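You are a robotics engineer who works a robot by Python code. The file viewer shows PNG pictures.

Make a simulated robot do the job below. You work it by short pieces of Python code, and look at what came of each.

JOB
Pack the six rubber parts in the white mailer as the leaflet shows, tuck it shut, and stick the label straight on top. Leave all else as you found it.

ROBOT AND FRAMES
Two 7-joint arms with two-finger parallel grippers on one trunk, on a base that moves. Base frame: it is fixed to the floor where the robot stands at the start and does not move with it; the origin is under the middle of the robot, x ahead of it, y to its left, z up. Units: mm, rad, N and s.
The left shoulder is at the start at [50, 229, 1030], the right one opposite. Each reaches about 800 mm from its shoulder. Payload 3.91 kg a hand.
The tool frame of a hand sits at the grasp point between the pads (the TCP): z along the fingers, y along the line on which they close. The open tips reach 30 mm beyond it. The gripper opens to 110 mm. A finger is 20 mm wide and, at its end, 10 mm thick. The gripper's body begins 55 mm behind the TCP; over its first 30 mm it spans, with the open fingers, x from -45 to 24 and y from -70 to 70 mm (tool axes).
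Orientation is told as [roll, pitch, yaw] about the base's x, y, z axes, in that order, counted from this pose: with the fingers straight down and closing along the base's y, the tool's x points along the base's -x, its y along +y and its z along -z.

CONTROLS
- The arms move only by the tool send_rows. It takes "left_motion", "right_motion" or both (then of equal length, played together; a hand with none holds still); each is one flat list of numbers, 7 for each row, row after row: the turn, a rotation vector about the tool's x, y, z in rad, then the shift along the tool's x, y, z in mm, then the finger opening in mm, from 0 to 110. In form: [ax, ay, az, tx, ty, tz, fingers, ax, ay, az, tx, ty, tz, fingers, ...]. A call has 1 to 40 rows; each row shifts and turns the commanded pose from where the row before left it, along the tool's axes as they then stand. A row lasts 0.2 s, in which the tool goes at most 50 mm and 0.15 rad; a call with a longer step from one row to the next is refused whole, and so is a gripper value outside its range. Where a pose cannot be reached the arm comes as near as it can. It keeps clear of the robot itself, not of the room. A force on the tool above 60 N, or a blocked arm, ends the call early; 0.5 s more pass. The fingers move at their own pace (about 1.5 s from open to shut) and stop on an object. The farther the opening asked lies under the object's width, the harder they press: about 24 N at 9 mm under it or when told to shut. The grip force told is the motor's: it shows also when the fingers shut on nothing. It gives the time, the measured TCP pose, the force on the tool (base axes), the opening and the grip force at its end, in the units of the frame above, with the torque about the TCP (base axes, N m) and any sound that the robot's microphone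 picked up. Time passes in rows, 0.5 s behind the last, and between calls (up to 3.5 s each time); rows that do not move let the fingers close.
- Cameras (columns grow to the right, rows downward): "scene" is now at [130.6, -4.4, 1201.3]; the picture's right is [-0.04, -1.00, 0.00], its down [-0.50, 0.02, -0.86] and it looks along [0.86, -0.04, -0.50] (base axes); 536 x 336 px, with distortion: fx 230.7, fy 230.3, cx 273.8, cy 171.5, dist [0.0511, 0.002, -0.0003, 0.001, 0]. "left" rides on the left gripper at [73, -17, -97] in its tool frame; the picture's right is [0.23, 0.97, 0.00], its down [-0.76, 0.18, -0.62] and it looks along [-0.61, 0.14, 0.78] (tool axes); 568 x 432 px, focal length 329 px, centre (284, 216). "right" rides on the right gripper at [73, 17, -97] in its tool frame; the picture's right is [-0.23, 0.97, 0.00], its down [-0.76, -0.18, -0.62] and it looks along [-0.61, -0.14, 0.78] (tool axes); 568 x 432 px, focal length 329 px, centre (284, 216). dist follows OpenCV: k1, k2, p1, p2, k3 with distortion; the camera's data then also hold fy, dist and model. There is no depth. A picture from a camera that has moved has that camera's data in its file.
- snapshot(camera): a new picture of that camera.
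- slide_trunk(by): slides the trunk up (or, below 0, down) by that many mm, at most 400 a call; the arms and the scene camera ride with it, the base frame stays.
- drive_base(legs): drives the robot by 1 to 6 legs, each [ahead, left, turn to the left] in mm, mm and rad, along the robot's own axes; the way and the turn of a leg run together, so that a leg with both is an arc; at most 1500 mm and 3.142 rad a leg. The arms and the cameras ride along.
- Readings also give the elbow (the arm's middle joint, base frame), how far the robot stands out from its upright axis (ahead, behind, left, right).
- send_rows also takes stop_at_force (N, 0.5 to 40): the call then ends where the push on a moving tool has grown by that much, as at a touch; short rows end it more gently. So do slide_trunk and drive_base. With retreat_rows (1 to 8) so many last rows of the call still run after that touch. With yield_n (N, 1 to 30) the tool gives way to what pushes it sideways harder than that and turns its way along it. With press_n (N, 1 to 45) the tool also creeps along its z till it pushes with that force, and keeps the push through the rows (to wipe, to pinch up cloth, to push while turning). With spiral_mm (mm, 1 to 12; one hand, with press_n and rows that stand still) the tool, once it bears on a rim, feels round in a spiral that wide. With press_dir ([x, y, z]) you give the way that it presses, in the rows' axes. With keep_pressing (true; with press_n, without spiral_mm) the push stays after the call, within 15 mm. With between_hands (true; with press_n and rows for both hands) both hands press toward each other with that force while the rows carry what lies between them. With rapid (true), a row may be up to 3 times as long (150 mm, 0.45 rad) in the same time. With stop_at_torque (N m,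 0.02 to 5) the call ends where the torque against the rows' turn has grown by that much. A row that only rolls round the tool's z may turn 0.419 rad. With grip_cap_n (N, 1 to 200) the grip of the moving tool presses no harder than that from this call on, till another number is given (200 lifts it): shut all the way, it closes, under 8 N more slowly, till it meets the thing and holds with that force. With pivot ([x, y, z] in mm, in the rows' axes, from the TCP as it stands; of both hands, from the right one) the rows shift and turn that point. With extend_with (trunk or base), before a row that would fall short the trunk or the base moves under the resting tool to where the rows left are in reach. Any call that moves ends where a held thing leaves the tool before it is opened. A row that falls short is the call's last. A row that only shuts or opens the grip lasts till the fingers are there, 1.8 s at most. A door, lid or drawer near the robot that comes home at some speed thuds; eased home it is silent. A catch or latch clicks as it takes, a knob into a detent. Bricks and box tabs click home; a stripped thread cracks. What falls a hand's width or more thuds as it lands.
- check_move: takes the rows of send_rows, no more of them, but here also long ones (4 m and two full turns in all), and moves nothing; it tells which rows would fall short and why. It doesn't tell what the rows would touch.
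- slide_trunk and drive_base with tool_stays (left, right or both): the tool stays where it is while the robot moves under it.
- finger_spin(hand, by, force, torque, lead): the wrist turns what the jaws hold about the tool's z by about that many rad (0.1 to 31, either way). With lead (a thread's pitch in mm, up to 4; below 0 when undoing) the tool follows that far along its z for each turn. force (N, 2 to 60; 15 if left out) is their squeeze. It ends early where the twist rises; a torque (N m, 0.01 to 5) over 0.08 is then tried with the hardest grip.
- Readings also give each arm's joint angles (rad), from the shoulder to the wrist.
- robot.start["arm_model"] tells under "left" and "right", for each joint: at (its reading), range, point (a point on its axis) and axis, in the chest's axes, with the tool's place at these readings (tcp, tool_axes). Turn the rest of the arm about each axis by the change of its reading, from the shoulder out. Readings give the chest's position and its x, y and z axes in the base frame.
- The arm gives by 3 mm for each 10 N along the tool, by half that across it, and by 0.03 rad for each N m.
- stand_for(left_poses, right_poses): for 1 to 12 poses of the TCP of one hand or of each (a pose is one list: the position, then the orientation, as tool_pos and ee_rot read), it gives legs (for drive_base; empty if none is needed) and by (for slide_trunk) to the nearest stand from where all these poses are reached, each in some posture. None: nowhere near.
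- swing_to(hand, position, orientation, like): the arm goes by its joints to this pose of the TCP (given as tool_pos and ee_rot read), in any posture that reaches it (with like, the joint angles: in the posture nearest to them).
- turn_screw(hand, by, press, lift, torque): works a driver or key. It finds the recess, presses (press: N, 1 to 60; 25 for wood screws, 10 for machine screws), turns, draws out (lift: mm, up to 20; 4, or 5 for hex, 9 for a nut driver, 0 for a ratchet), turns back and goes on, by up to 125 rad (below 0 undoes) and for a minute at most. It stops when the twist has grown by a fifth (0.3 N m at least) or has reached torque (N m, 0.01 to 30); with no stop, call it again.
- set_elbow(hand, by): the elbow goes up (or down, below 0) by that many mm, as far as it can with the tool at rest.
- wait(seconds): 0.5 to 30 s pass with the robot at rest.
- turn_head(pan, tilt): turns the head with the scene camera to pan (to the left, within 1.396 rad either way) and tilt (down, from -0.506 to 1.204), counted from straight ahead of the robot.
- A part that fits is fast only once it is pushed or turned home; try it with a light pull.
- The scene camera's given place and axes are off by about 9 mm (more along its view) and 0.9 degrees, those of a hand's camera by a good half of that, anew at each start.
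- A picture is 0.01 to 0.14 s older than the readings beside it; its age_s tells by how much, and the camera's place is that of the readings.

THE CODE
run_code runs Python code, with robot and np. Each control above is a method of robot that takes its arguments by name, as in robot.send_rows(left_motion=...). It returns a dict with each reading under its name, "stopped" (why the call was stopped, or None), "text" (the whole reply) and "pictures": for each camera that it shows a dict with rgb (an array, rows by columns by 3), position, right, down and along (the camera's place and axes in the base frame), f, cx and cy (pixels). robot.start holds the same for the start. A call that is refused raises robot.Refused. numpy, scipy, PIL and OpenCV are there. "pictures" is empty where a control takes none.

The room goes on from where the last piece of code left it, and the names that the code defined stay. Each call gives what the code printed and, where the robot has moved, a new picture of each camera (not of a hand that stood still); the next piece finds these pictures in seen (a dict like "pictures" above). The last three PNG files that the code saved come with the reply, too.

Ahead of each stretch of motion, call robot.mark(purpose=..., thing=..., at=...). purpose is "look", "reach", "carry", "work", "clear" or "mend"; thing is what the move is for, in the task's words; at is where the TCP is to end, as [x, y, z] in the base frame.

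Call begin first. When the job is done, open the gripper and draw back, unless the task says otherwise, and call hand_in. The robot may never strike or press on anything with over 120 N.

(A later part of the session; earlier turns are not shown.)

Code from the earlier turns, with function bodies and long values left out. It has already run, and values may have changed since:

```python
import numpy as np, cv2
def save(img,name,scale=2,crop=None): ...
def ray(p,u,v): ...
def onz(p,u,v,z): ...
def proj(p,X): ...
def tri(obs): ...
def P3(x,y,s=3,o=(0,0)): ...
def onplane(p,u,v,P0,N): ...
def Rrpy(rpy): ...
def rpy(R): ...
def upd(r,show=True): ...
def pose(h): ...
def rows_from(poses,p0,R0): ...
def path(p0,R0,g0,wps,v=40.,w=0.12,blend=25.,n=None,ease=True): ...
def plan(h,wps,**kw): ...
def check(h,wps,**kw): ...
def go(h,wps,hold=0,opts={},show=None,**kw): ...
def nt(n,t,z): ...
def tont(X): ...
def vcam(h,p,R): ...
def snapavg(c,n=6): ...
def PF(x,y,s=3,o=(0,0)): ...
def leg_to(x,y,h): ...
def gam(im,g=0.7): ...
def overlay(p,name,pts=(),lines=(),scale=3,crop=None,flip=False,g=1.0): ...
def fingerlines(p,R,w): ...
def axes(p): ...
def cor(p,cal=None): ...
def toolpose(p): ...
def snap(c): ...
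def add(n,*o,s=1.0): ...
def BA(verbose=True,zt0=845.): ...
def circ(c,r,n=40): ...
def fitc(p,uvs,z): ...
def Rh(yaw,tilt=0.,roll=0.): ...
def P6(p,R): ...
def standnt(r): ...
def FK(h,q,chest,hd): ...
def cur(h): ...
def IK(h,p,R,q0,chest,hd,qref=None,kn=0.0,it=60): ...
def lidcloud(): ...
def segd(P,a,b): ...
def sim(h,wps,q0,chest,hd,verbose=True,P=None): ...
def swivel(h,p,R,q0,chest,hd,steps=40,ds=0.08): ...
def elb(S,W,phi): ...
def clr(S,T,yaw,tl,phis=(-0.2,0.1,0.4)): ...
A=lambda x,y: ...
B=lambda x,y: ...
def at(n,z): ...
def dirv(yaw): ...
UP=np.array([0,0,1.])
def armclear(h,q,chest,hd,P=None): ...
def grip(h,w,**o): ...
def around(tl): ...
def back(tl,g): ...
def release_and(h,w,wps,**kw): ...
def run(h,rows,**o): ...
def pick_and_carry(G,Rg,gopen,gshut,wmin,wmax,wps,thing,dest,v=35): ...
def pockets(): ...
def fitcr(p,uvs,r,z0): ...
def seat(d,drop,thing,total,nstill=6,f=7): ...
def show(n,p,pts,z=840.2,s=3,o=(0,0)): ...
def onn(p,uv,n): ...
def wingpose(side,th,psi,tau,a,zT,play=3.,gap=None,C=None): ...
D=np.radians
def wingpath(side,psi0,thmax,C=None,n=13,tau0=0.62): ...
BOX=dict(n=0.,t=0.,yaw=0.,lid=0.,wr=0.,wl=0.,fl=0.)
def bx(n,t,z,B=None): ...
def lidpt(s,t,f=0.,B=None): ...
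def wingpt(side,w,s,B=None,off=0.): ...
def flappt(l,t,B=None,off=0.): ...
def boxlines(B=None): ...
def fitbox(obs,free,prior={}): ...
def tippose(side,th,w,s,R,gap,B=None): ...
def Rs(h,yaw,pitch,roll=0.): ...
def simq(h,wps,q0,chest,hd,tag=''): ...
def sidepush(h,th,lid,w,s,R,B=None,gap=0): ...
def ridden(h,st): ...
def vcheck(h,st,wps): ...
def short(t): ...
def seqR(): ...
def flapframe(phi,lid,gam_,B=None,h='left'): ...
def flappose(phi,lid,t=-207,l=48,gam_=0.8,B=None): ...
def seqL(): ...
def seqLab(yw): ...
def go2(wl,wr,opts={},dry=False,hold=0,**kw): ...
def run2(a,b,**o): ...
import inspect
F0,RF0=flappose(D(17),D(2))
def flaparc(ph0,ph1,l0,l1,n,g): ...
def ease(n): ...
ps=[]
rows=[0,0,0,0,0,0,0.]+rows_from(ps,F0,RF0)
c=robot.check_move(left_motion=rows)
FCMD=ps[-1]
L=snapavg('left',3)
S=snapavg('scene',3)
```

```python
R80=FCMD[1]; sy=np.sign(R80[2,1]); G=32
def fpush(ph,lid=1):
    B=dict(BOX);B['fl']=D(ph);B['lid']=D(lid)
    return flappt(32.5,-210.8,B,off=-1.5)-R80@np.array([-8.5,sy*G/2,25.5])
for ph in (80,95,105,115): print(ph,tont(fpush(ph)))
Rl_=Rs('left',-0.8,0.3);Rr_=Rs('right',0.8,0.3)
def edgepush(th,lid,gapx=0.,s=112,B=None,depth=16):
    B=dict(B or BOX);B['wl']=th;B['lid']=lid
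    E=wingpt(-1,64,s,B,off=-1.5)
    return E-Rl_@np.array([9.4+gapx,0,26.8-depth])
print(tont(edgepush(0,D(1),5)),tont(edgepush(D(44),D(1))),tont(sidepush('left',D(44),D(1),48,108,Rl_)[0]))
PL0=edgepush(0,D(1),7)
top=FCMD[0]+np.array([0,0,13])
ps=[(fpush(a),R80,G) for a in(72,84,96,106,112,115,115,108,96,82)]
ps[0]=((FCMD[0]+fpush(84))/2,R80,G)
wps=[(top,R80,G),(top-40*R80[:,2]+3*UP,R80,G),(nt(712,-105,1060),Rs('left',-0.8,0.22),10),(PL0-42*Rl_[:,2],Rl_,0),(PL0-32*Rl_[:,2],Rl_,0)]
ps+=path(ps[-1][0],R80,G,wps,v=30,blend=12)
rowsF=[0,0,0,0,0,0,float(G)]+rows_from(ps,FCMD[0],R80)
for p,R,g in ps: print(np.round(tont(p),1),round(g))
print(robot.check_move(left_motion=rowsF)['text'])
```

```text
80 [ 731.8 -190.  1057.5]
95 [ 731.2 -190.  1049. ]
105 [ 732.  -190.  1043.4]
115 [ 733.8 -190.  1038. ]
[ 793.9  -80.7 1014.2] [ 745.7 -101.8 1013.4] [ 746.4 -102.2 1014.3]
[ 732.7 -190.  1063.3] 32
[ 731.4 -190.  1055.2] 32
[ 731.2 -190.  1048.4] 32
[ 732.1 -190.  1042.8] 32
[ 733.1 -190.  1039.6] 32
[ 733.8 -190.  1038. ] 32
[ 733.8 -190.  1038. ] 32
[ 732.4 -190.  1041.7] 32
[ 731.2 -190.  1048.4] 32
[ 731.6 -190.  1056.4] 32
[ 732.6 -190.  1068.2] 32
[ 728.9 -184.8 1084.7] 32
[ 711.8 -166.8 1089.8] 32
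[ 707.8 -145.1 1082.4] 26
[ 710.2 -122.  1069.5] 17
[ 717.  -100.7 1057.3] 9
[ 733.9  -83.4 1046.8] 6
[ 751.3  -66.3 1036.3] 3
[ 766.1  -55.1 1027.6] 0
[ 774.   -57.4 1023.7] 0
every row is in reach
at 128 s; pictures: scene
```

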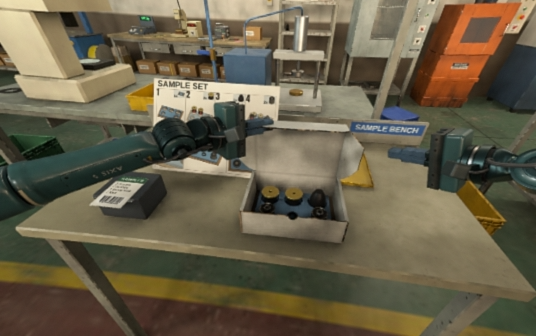

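```python
A=ps[:10]+[(FCMD[0]+np.array([0,0,-2]),R80,G),(FCMD[0]+np.array([0,0,9]),R80,G),(top,R80,G)]
rowsA=[0,0,0,0,0,0,float(G)]+rows_from(A,FCMD[0],R80)
robot.mark(purpose='work',thing='front flap of the mailer',at=[float(x) for x in top])
r=run('left',rowsA)
if not r['stopped']:
    Bp=path(top,R80,G,wps[1:],v=30,blend=12)
    Bp=[(p,R,G if np.linalg.norm(p-top)<45 else 0) for p,R,g in Bp]
    rowsB=rows_from(Bp,top,R80)
    c=robot.check_move(left_motion=rowsB);print(c['text'])
    if 'every row' in c['text']:
        robot.mark(purpose='reach',thing='left wing of the mailer lid',at=[float(x) for x in Bp[-1][0]])
        r=run('left',rowsB); LCMD=Bp[-1]
BOX['fl']=D(55)
L=snapavg('left',3);S=snapavg('scene',3);Rr=snapavg('right',3)
overlay(cor(L),'l.png',lines=boxlines(),scale=2,flip=True)
overlay(cor(S),'s.png',lines=boxlines(),scale=3,crop=(120,60,460,336))
overlay(cor(Rr),'r.png',lines=boxlines(),scale=2,flip=True)
```

```text
time_s: 132.0
left_tool_pos: [750.5, 101.7, 1083.9]
left_ee_rot: [-1.464, 0.114, 1.184]
left_contact_force: [-0.5, 0.3, 0.2]
left_wrist_torque: [0.06, 0.0, 0.01]
left_gripper_width: 32.5
left_gripper_force: 0.4
left_joint angles: [1.265, 0.813, -1.276, 1.733, -2.114, 0.222, -1.11]
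left joints allow a turn about the tool's z of: [2.793, -5.236]
robot x, y, heading: [229.0, -216.6, 0.405]
chest position: [229.4, -217.5, 1142.1]
[ 732.8 -191.3 1083.9]
every row is in reach
time_s: 134.2
left_tool_pos: [738.5, 239.3, 1023.1]
left_ee_rot: [-1.273, 0.006, 1.163]
left_contact_force: [-0.3, -0.2, 0.1]
left_wrist_torque: [0.0, 0.02, -0.03]
left_gripper_width: 0.3
left_gripper_force: 17.3
left_joint angles: [1.187, 0.902, -1.166, 1.401, -1.028, 0.51, -2.402]
left joints allow a turn about the tool's z of: [0.698, -6.283]
robot x, y, heading: [228.9, -216.6, 0.405]
chest position: [228.8, -216.5, 1137.8]
[ 774.   -59.4 1023.1]
at 134 s; pictures: scene, left, l.png, s.png, r.png
```

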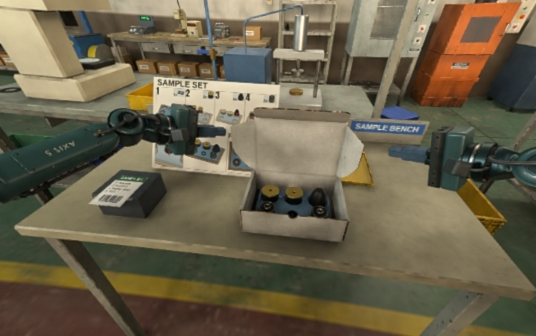

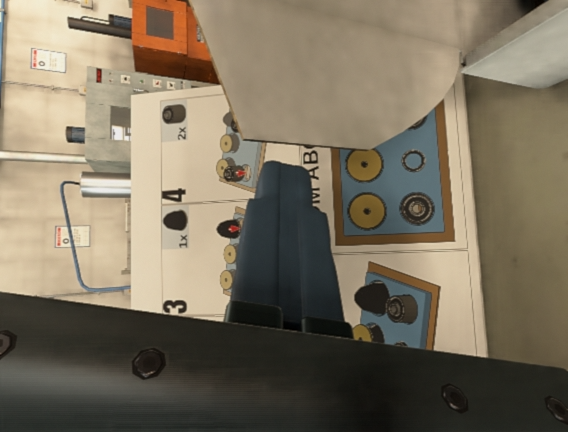

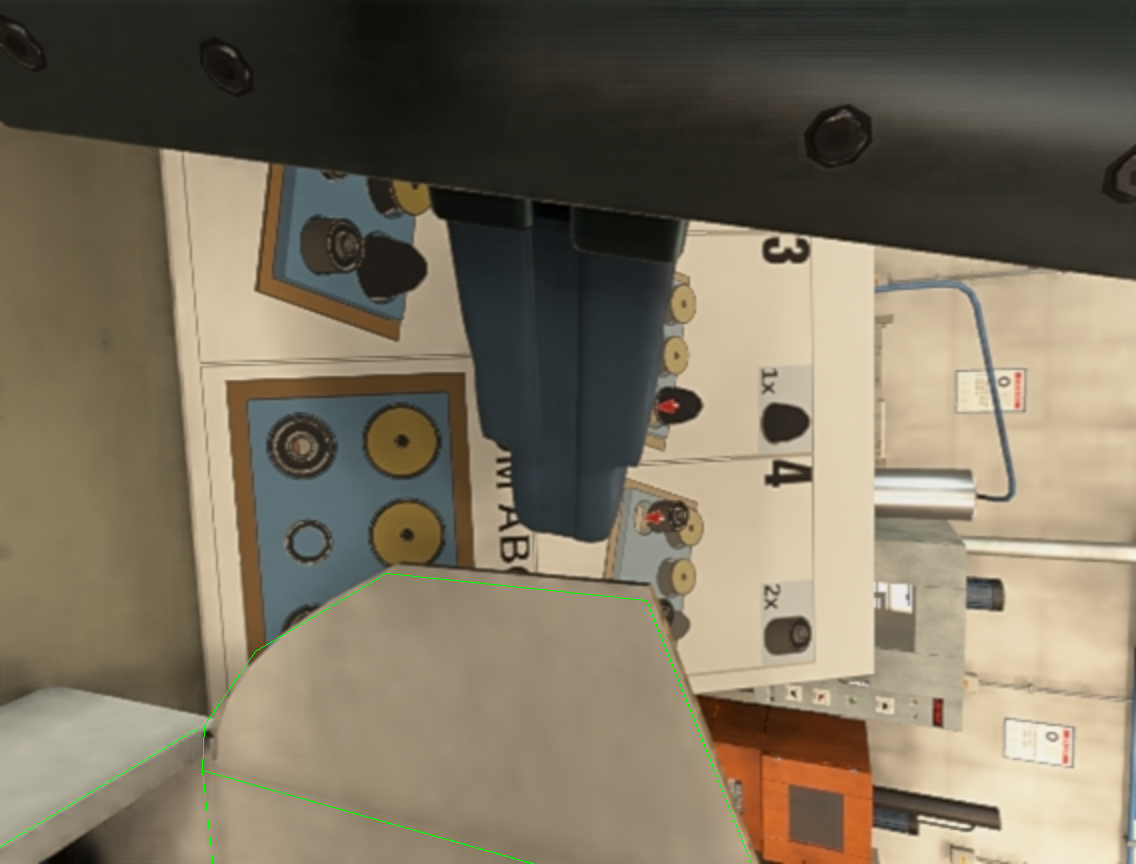

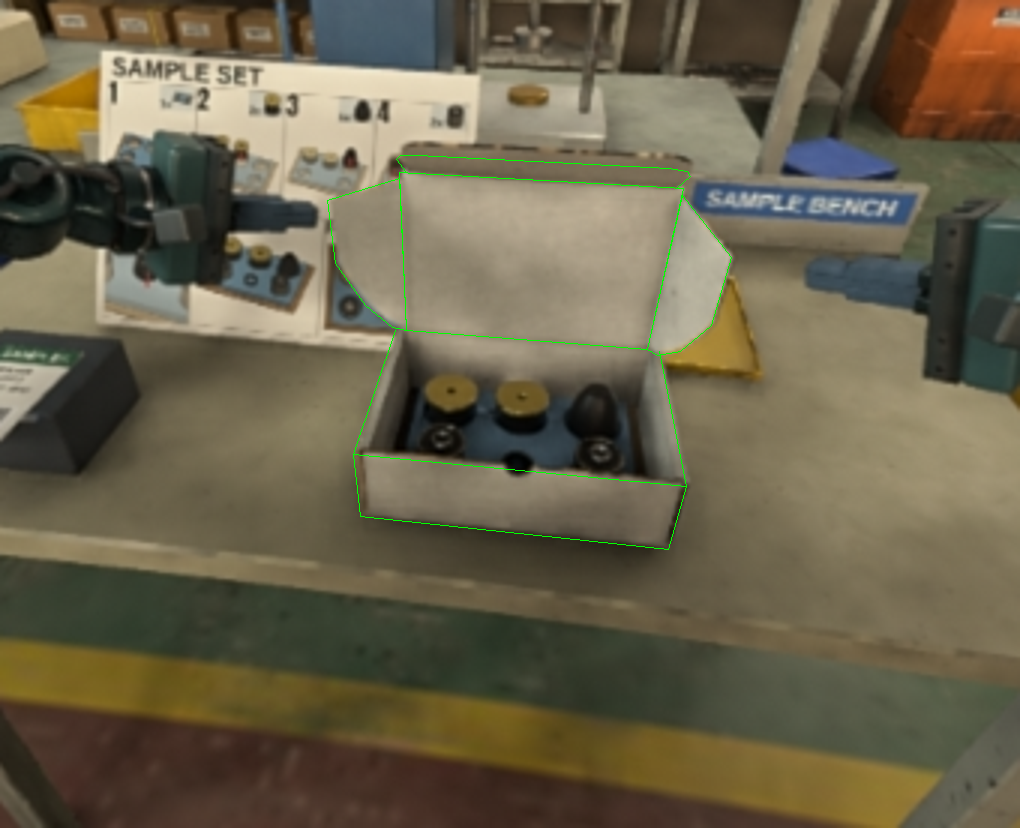

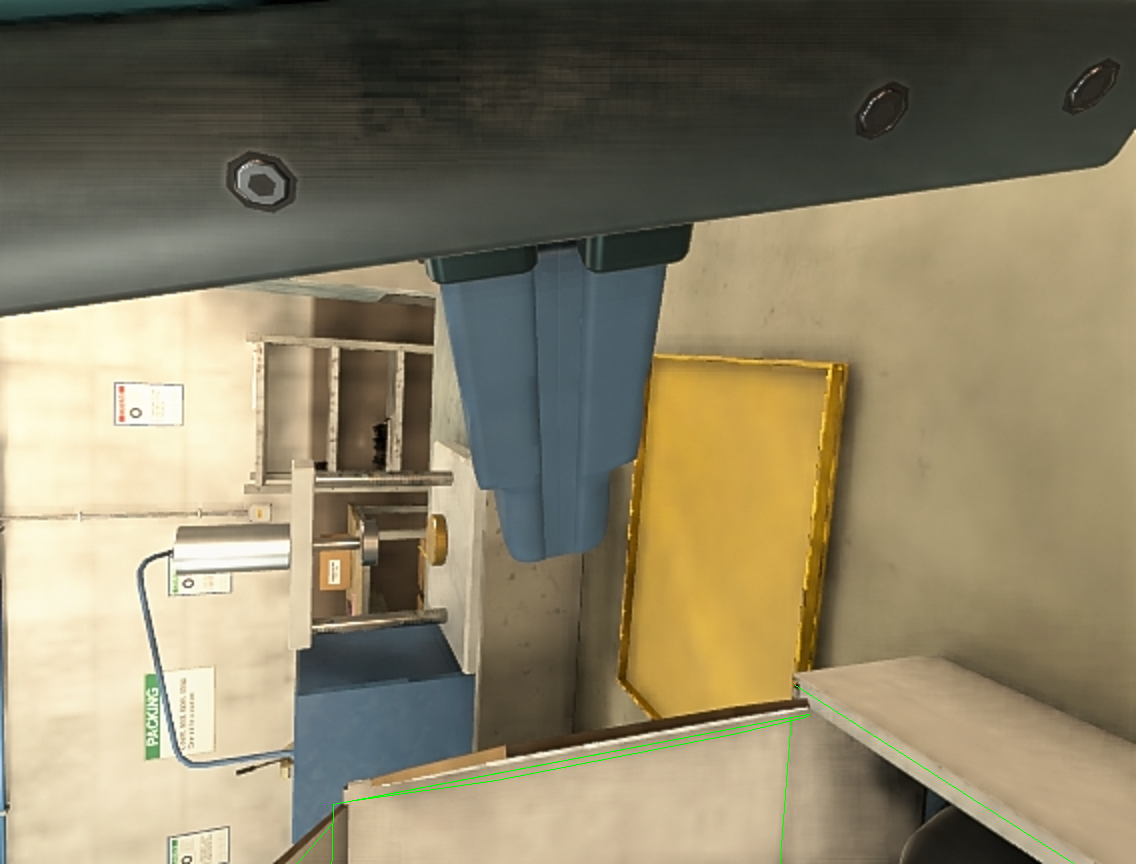

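```python
L=snapavg('left',6);S=snapavg('scene',8);Rr=snapavg('right',6)
save(S['rgb'],'s.png',6,(220,95,380,250))
save(np.ascontiguousarray(Rr['rgb'][::-1,::-1]),'r.png',3,(100,280,568,432))
save(np.ascontiguousarray(L['rgb'][::-1,::-1]),'l.png',3,(0,250,420,432))
```

```text
at 134 s; pictures: s.png, r.png, l.png
```

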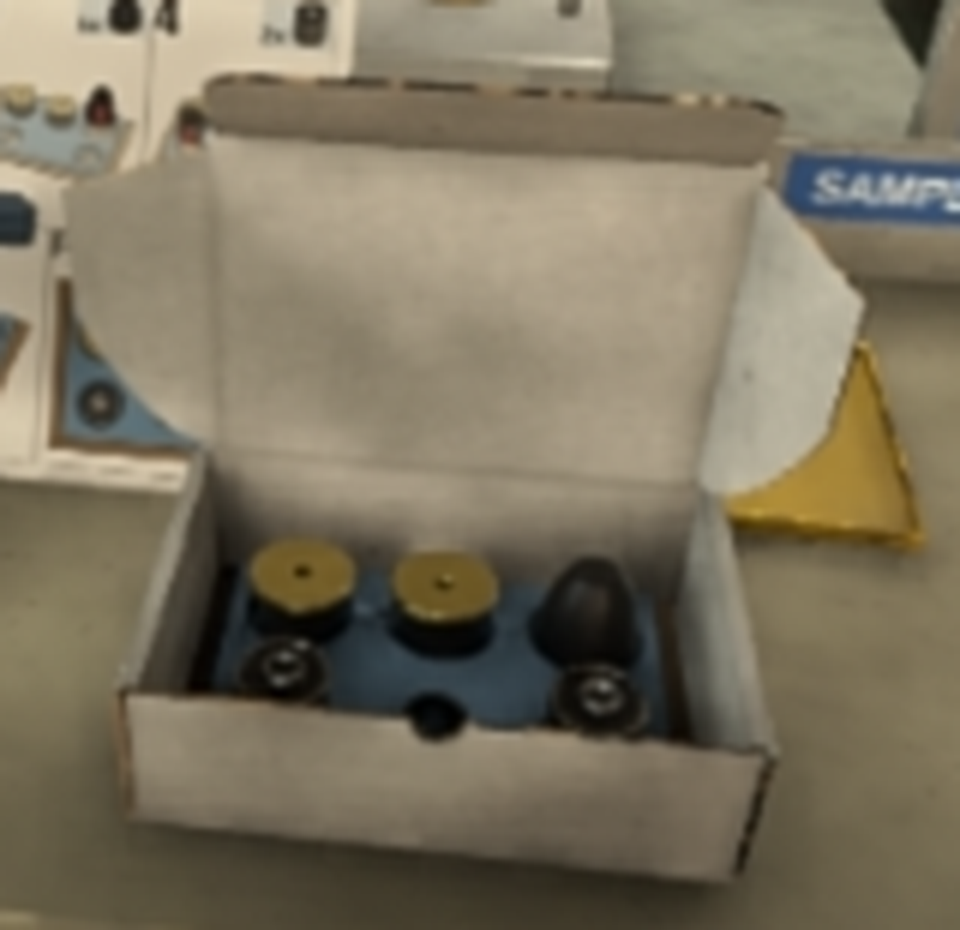

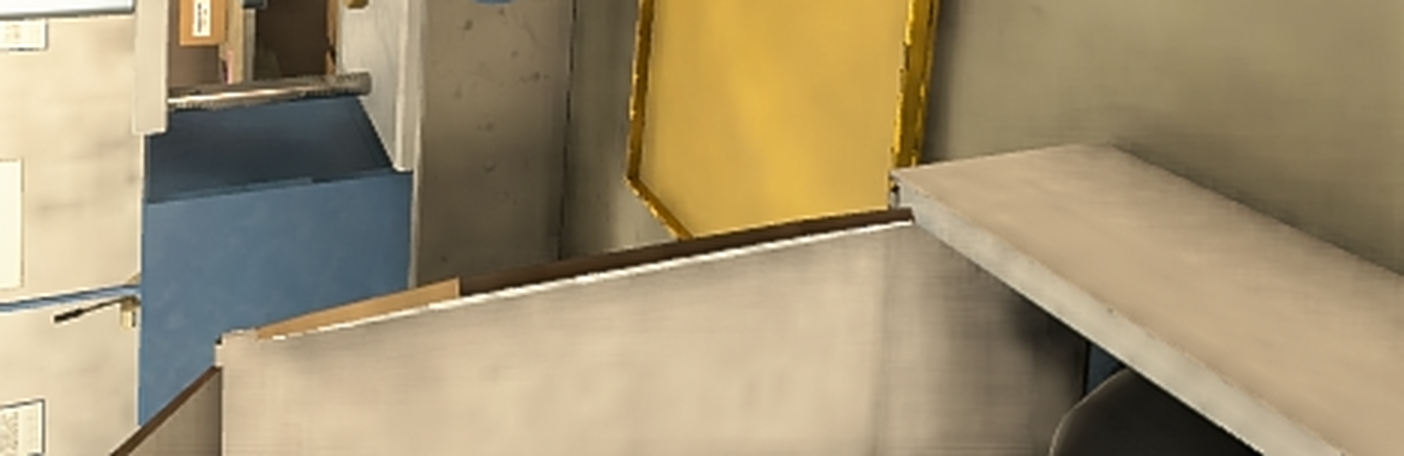

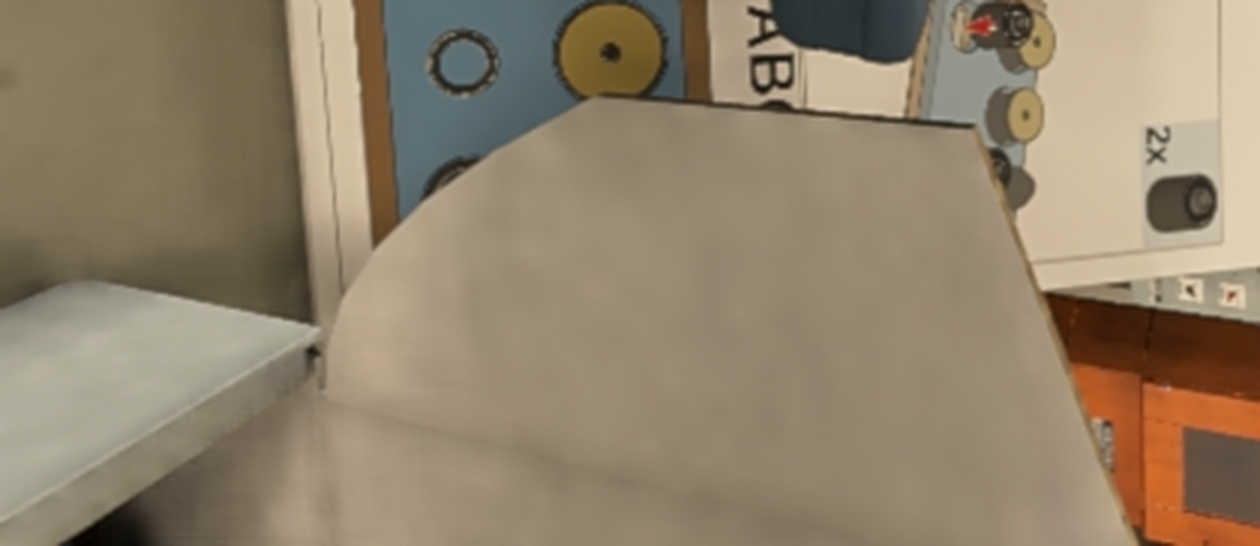

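```python
oS=(220,95);oR=(100,280);oL=(0,250)
obs=[(S,P3(120,690,6,oS),lambda B:bx(624,-160,897,B),1),
(S,P3(775,757,6,oS),lambda B:bx(624,-414,897,B),1),
(S,P3(127,820,6,oS),lambda B:bx(624,-160,823,B),1.5),
(S,P3(742,880,6,oS),lambda B:bx(624,-414,823,B),1.5),
(S,P3(864,302,6,oS),lambda B:wingpt(1,64,134,B),1),
(S,P3(64,190,6,oS),lambda B:wingpt(-1,64,134,B),1),
(S,P3(300,80,6,oS),lambda B:np.array([flappt(66,-377,B),flappt(66,-197,B)]),1),
(S,P3(690,100,6,oS),lambda B:np.array([flappt(66,-377,B),flappt(66,-197,B)]),1),
(Rr,PF(897,173,3,oR),lambda B:bx(793,-414,897,B),2),
(Rr,PF(1310,456,3,oR),lambda B:np.array([bx(793,-414,897,B),bx(624,-414,897,B)]),2),
(Rr,PF(1255,456,3,oR),lambda B:np.array([bx(793,-405,897,B),bx(624,-405,897,B)]),2),
(Rr,PF(460,288,3,oR),lambda B:wingpt(1,64,134,B),3),
(Rr,PF(218,343,3,oR),lambda B:lidpt(164,-402.5,0,B),3),
(L,PF(975,128,3,oL),lambda B:wingpt(-1,64,134,B,1.5),2),
(L,PF(597,98,3,oL),lambda B:wingpt(-1,64,71,B,1.5),2),
(L,PF(319,328,3,oL),lambda B:bx(793,-160,897,B),2),
(L,PF(0,523,3,oL),lambda B:np.array([bx(793,-160,897,B),bx(624,-160,897,B)]),2),
(L,PF(60,546,3,oL),lambda B:np.array([bx(793,-169.5,897,B),bx(624,-169.5,897,B)]),2),
]
fitbox(obs,['n','t','yaw','lid','wr','fl','wl'],prior={'wl':(0,0.02)})
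overlay(cor(L),'l.png',lines=boxlines(),scale=2,flip=True)
overlay(cor(S),'s.png',lines=boxlines(),scale=3,crop=(120,60,460,336))
overlay(cor(Rr),'r.png',lines=boxlines(),scale=2,flip=True)
```

```text
{'n': 7.2, 't': 7.9, 'yaw': np.float64(0.7), 'lid': np.float64(1.2), 'wr': np.float64(55.6), 'wl': np.float64(-1.2), 'fl': np.float64(48.2)} [-1.4 -0.1 -0.5 -0.5 -0.4 -0.6 -0.7 -0.   0.6 -0.3 -0.5 -0.8 -0.1  0.1  2.6 -0.9  0.3 -2.2  2.5 -0.6  2.  -1.1 -0.7 -2.3 -0.2 -1.  -0.1 -0.5 -0.1  0.4 -1.1]
at 134 s; pictures: l.png, s.png, r.png
```

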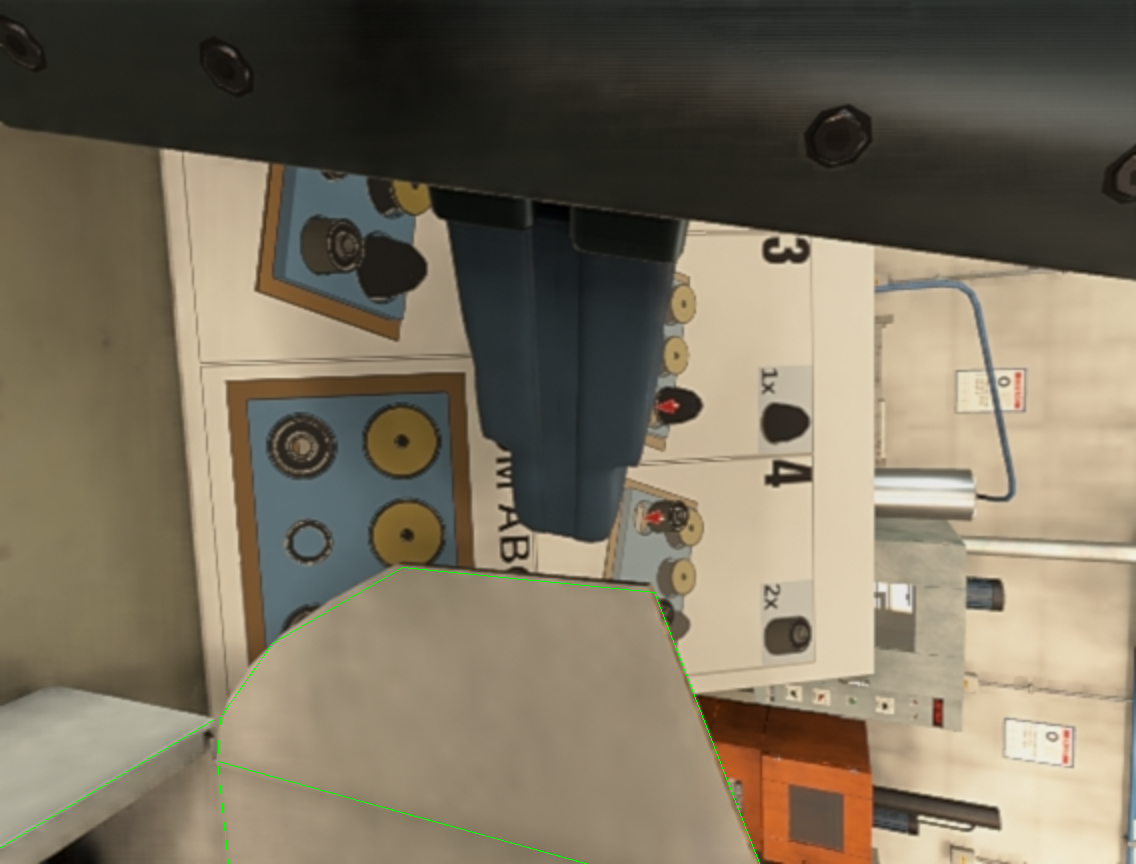

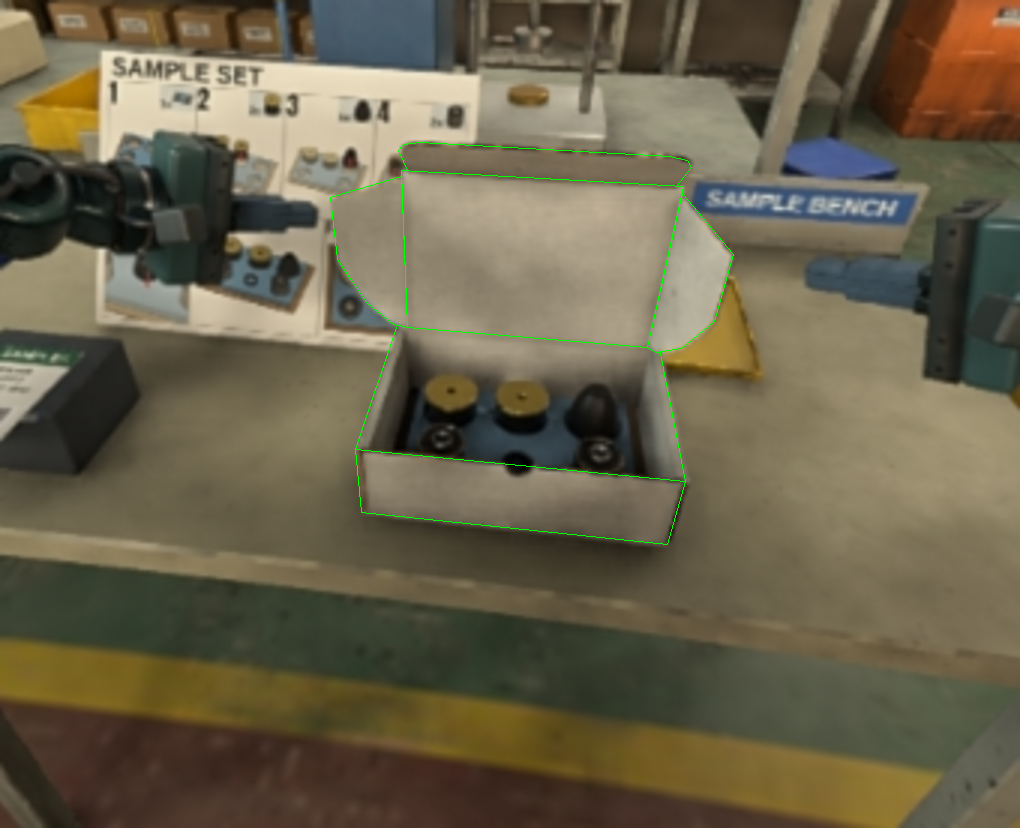

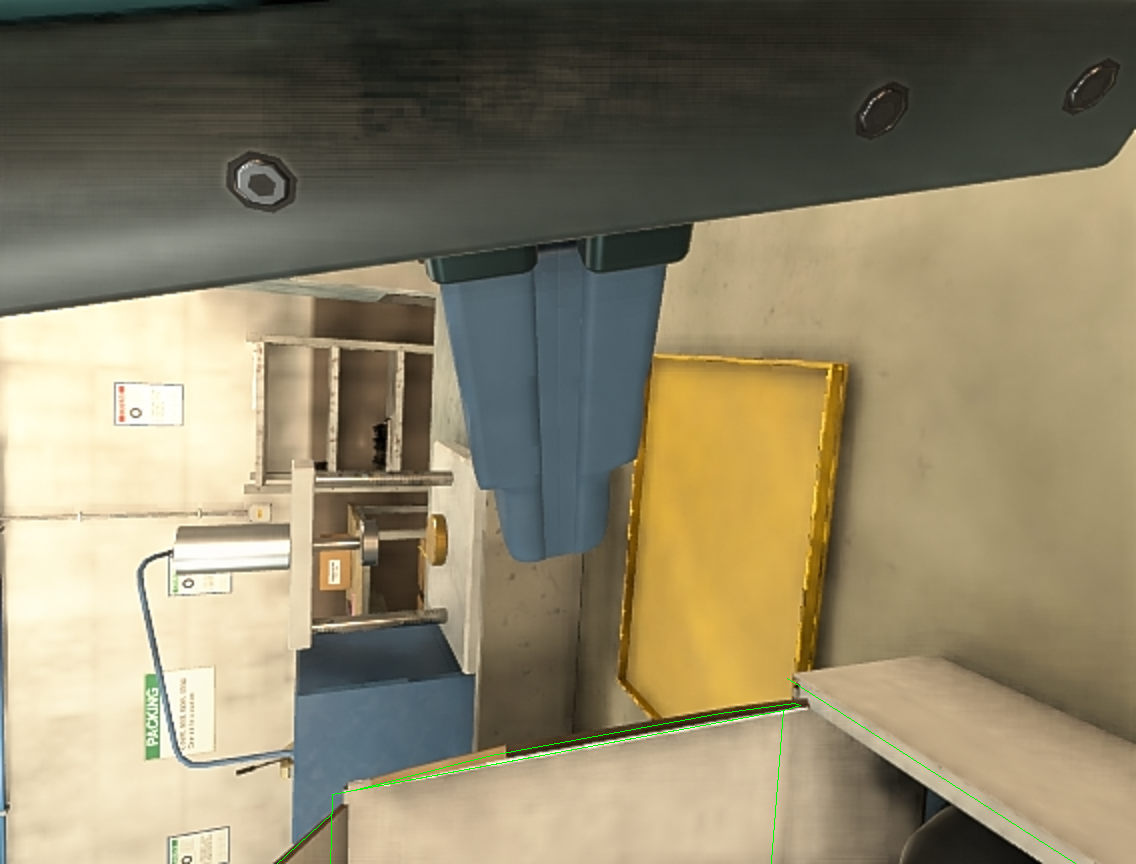

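```python
BOX.update(n=5.8,t=7.9,yaw=D(0.7),lid=D(0.8),wl=0.,wr=D(56),fl=D(48))
def wtip(h,th,lid,w=48,s=120,B=None):
    R=Rr_ if h=='right' else Rl_; side=1 if h=='right' else -1
    B=dict(B or BOX);B['wr' if side>0 else 'wl']=D(th);B['lid']=D(lid)
    return wingpt(side,w,s,B,off=-4.5)-R@np.array([6.4,5.5*np.sign(R[2,1]),23.8])
def wleft(th,lid):
    if th>=44: return wtip('left',th,lid)
    E=lambda a:wingpt(-1,64,122,dict(BOX,wl=D(a),lid=D(lid)),off=-1.5)
    return wtip('left',44,lid)+E(th)-E(44)
pl,Rl0=pose('left');pr,Rr0=pose('right')
print(tont(pl),tont(wleft(-6,1)),tont(wleft(0,1)),tont(wleft(44,1)),tont(wleft(98,1)))
print(tont(pr),tont(wtip('right',42,1)),tont(wtip('right',98,1)))
print('left approach in tool axes',Rl_.T@(wleft(-5,1)-pl),' right',Rr_.T@(wtip('right',44,1)-pr))
# rows
l0=wleft(-6,1); lpre=l0-22*Rl_[:,2]
PLs=[pl+(lpre-pl)*0.4,lpre,lpre+(l0-lpre)*0.4,lpre+(l0-lpre)*0.8,l0]+[wleft(a,b) for a,b in[(3,1),(14,2),(27,3),(41,4),(56,4),(71,4),(84,4),(94,4),(98,4)]]
r0=wtip('right',46,1)
PRs=[pr+(r0-pr)*0.25,pr+(r0-pr)*0.65,r0]+[wtip('right',a,b) for a,b in[(62,1),(78,1),(90,1),(95,2),(96,3),(97,4),(98,4),(98,4),(98,4),(98,4),(98,4)]]
a=rows_from([(p,Rl_,0) for p in PLs],pl,Rl0);b=rows_from([(p,Rr_,0) for p in PRs],pr,Rr0)
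print(len(PLs),len(PRs),robot.check_move(left_motion=a,right_motion=b)['text'])
a2=rows_from([(wtip('left',98,x),Rl_,0) for x in np.linspace(10,58,9)],PLs[-1],Rl_);b2=rows_from([(wtip('right',98,x),Rr_,0) for x in np.linspace(10,58,9)],PRs[-1],Rr_)
print(robot.check_move(left_motion=a+a2,right_motion=b+b2)['text'])
print(tont(wtip('left',98,58)),tont(wtip('right',98,58)))
```

```text
[ 774.   -59.4 1023.1] [ 802.2  -86.4 1021.1] [ 795.5  -85.9 1021. ] [ 750.8 -103.4 1020.2] [ 733.3 -143.5 1019.9]
[ 716.3 -506.9 1035. ] [ 755.9 -454.6 1020.3] [ 736.1 -413.9 1019.9]
left approach in tool axes [-0.7 -9.4 37. ]  right [ 9.7  5.1 66.4]
14 14 every row is in reach
every row is in reach
[ 656.3 -144.4  923.5] [ 659.  -414.9  923.5]
at 134 s; pictures: scene
```

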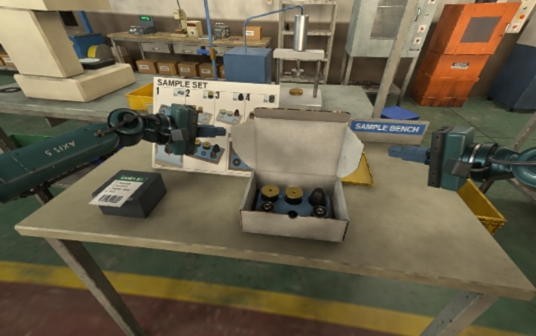

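```python
l0=wleft(-9,1); lpre=l0-22*Rl_[:,2]
PLs=[pl+(lpre-pl)*0.4,lpre,lpre+(l0-lpre)*0.4,lpre+(l0-lpre)*0.8,l0]+[wleft(a,b) for a,b in[(1,1),(13,2),(27,3),(41,4),(56,4),(71,4),(84,4),(94,4),(98,4)]]
a=rows_from([(p,Rl_,0) for p in PLs],pl,Rl0);b=rows_from([(p,Rr_,0) for p in PRs],pr,Rr0)
robot.mark(purpose='work',thing='side wings of the mailer lid',at=[float(x) for x in PLs[-1]])
r=run2(a,b)
BOX.update(lid=D(4),wl=D(98),wr=D(98))
def views(n=3,sc=(170,80,430,290),ss=4):
    global L,S,Rr
    L=snapavg('left',n);S=snapavg('scene',n);Rr=snapavg('right',n)
    overlay(cor(L),'l.png',lines=boxlines(),scale=2,flip=True)
    overlay(cor(S),'s.png',lines=boxlines(),scale=ss,crop=sc)
    overlay(cor(Rr),'r.png',lines=boxlines(),scale=2,flip=True)
views()
```

```text
time_s: 137.4
left_tool_pos: [727.8, 145.3, 1016.4]
left_ee_rot: [-1.271, -0.003, 1.16]
left_contact_force: [0.7, 3.2, 1.3]
left_wrist_torque: [-0.02, -0.02, 0.09]
left_gripper_width: 0.3
left_gripper_force: 17.1
left_joint angles: [1.428, 0.925, -1.585, 1.7, -1.518, 0.187, -1.74]
right_tool_pos: [833.2, -105.7, 1016.7]
right_ee_rot: [1.274, 0.002, -0.375]
right_contact_force: [0.1, -1.5, 0.5]
right_wrist_torque: [0.03, 0.0, 0.01]
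right_gripper_width: 0.2
right_gripper_force: 17.9
right_joint angles: [1.326, 0.925, -1.454, 1.724, -1.745, 0.241, -1.55]
left joints allow a turn about the tool's z of: [1.222, -6.283]
right joints allow a turn about the tool's z of: [5.411, -2.793]
robot x, y, heading: [229.0, -216.6, 0.405]
chest position: [228.7, -215.9, 1138.4]
L [ 728.4 -142.3 1016.4] R [ 730.4 -414.5 1016.7]
at 137 s; pictures: scene, right, left, l.png, s.png, r.png
```

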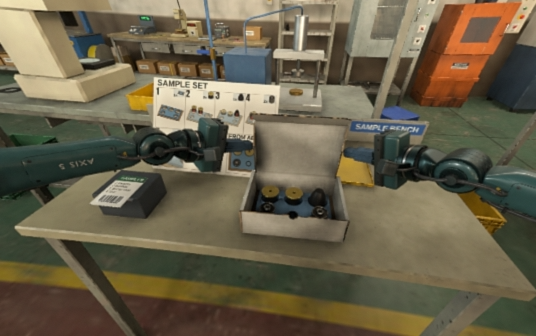

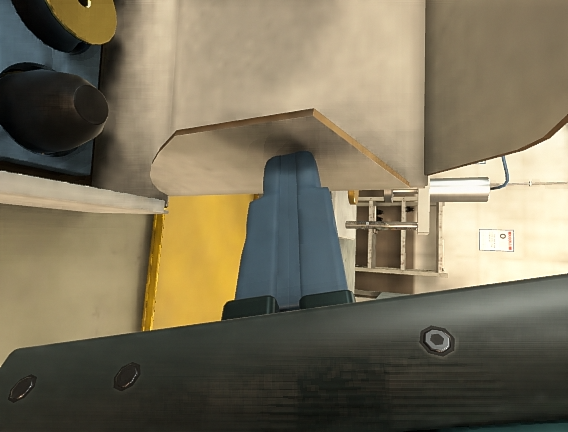

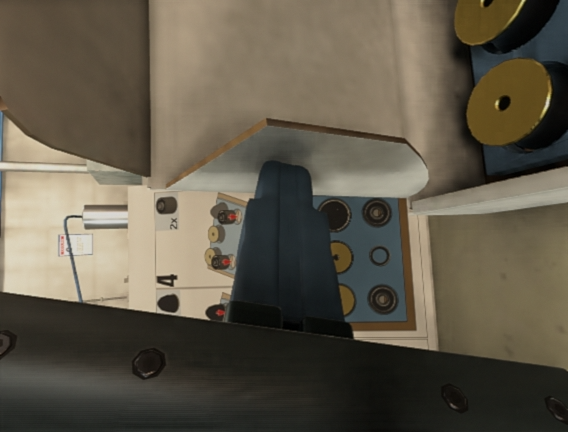

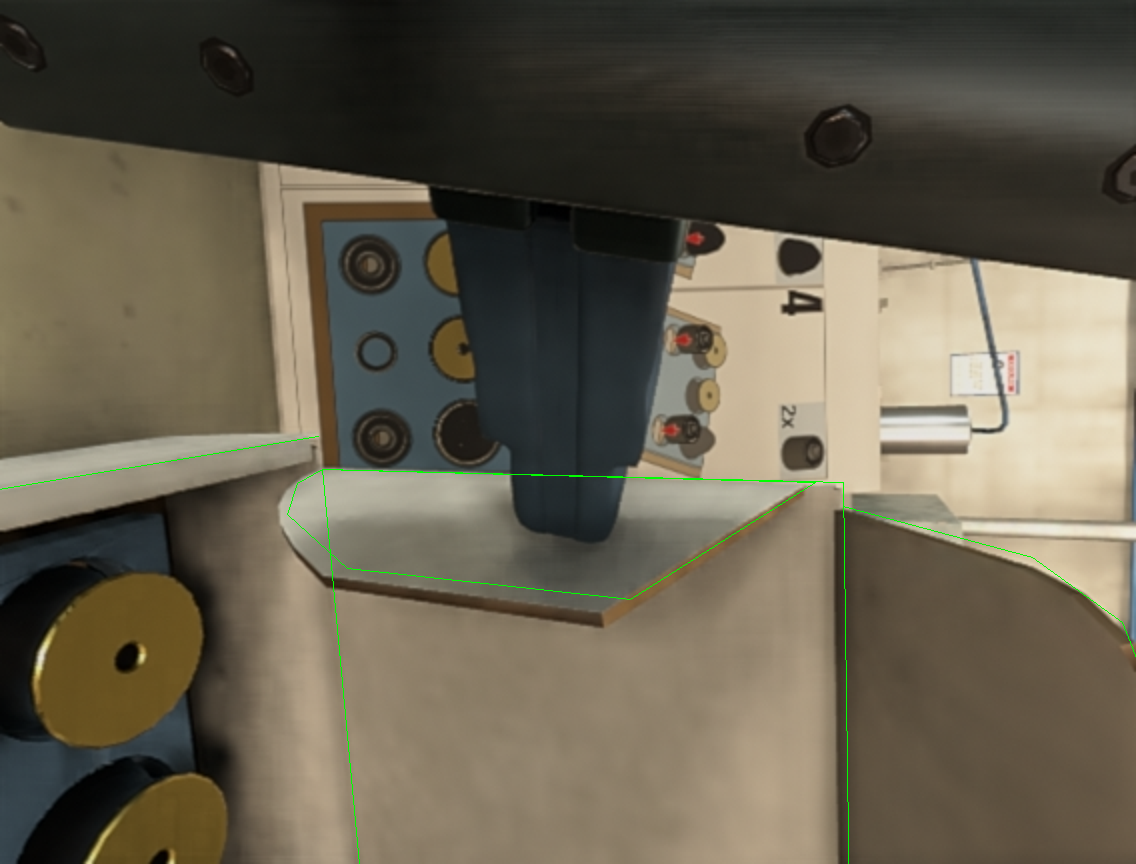

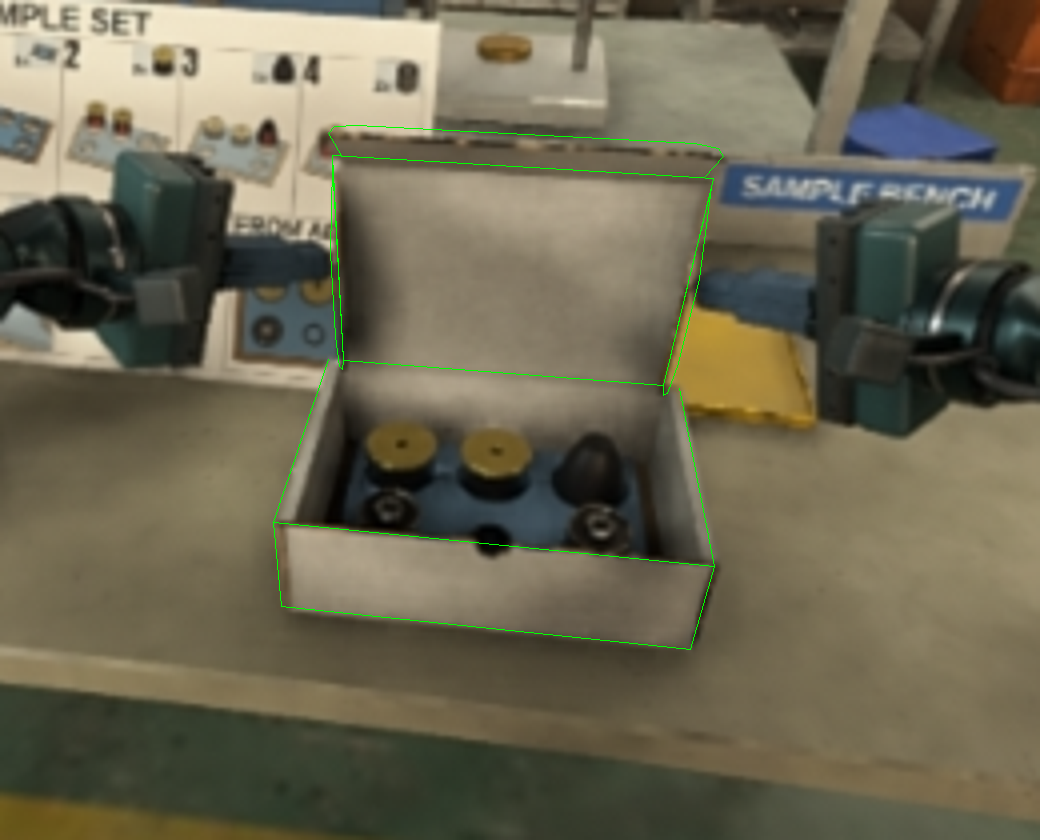

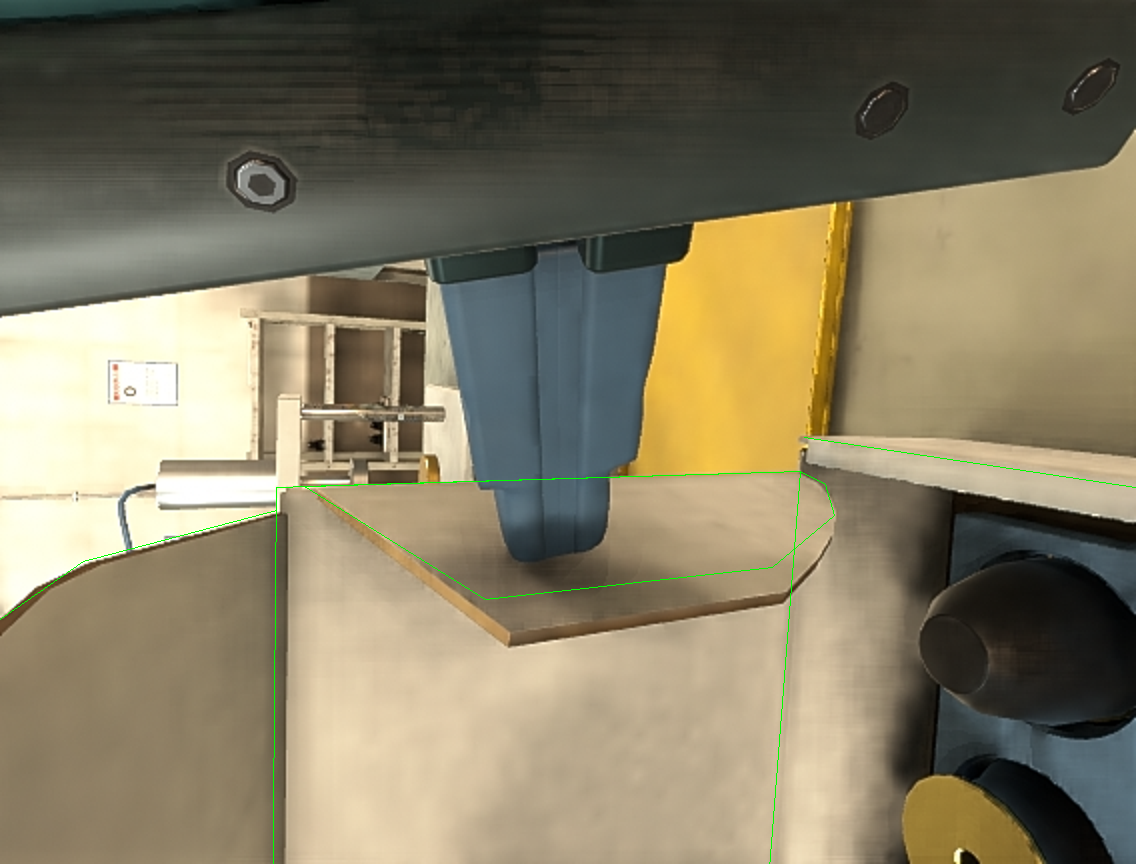

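```python
obs=[(L,PF(603,620,2),lambda B:wingpt(-1,64,134,B),2),(L,PF(325,579,2),lambda B:wingpt(-1,64,71,B),2),
(L,PF(843,485,2),lambda B:lidpt(164,-171.5,0,B),2),(L,PF(320,436,2),lambda B:bx(793,-160,897,B),2),
(L,PF(0,489,2),lambda B:np.array([bx(793,-160,897,B),bx(624,-160,897,B)]),2),
(L,PF(0,531,2),lambda B:np.array([bx(793,-169.5,897,B),bx(624,-169.5,897,B)]),2),
(Rr,PF(511,639,2),lambda B:wingpt(1,64,134,B),2),(Rr,PF(784,598,2),lambda B:wingpt(1,64,71,B),2),
(Rr,PF(279,488,2),lambda B:lidpt(164,-402.5,0,B),2),(Rr,PF(803,437,2),lambda B:bx(793,-414,897,B),2),
(Rr,PF(1135,487,2),lambda B:np.array([bx(793,-414,897,B),bx(624,-414,897,B)]),2),
(Rr,PF(1135,527,2),lambda B:np.array([bx(793,-405,897,B),bx(624,-405,897,B)]),2),
(S,P3(400,133,4,(170,80)),lambda B:np.array([flappt(66,-377,B),flappt(66,-197,B)]),1),
(S,P3(650,149,4,(170,80)),lambda B:np.array([flappt(66,-377,B),flappt(66,-197,B)]),1),
(S,P3(274,522,4,(170,80)),lambda B:bx(624,-160,897,B),1),(S,P3(714,568,4,(170,80)),lambda B:bx(624,-414,897,B),1)]
fitbox(obs,['n','t','yaw','lid','wr','wl','fl'],prior={'n':(5.8,1.5)})
def lidcoords(X,B=None):
    B=B or BOX; o=lidpt(0,-287,0,B); e1=lidpt(1,-287,0,B)-o;e2=lidpt(0,-286,0,B)-o;e3=lidpt(0,-287,1,B)-o; d=X-o
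    return np.array([d@e1,d@e2-287,d@e3])
for h in('left','right'):
    p,R=pose(h); X=p+R@np.array([6.4,5.5*np.sign(R[2,1]),23.8]); print(h,'s,t,f',np.round(lidcoords(X),1))
overlay(cor(L),'l.png',lines=boxlines(),scale=2,flip=True)
overlay(cor(Rr),'r.png',lines=boxlines(),scale=2,flip=True)
```

```text
{'n': 6.1, 't': 7.7, 'yaw': np.float64(0.8), 'lid': np.float64(6.5), 'wr': np.float64(103.5), 'wl': np.float64(99.4), 'fl': np.float64(45.7)} [ 0.1  0.1 -0.7 -0.   0.6 -1.   0.4 -0.   0.2  1.   0.3 -0.5 -0.3  0.6 -0.  -1.1 -0.1 -0.2  0.  -0.9  0.3 -0.2  0.   0.2  0.2 -0.6  0.2]
left s,t,f [ 121.1 -172.4   41.7]
right s,t,f [ 121.7 -400.7   42.9]
at 137 s; pictures: l.png, r.png
```

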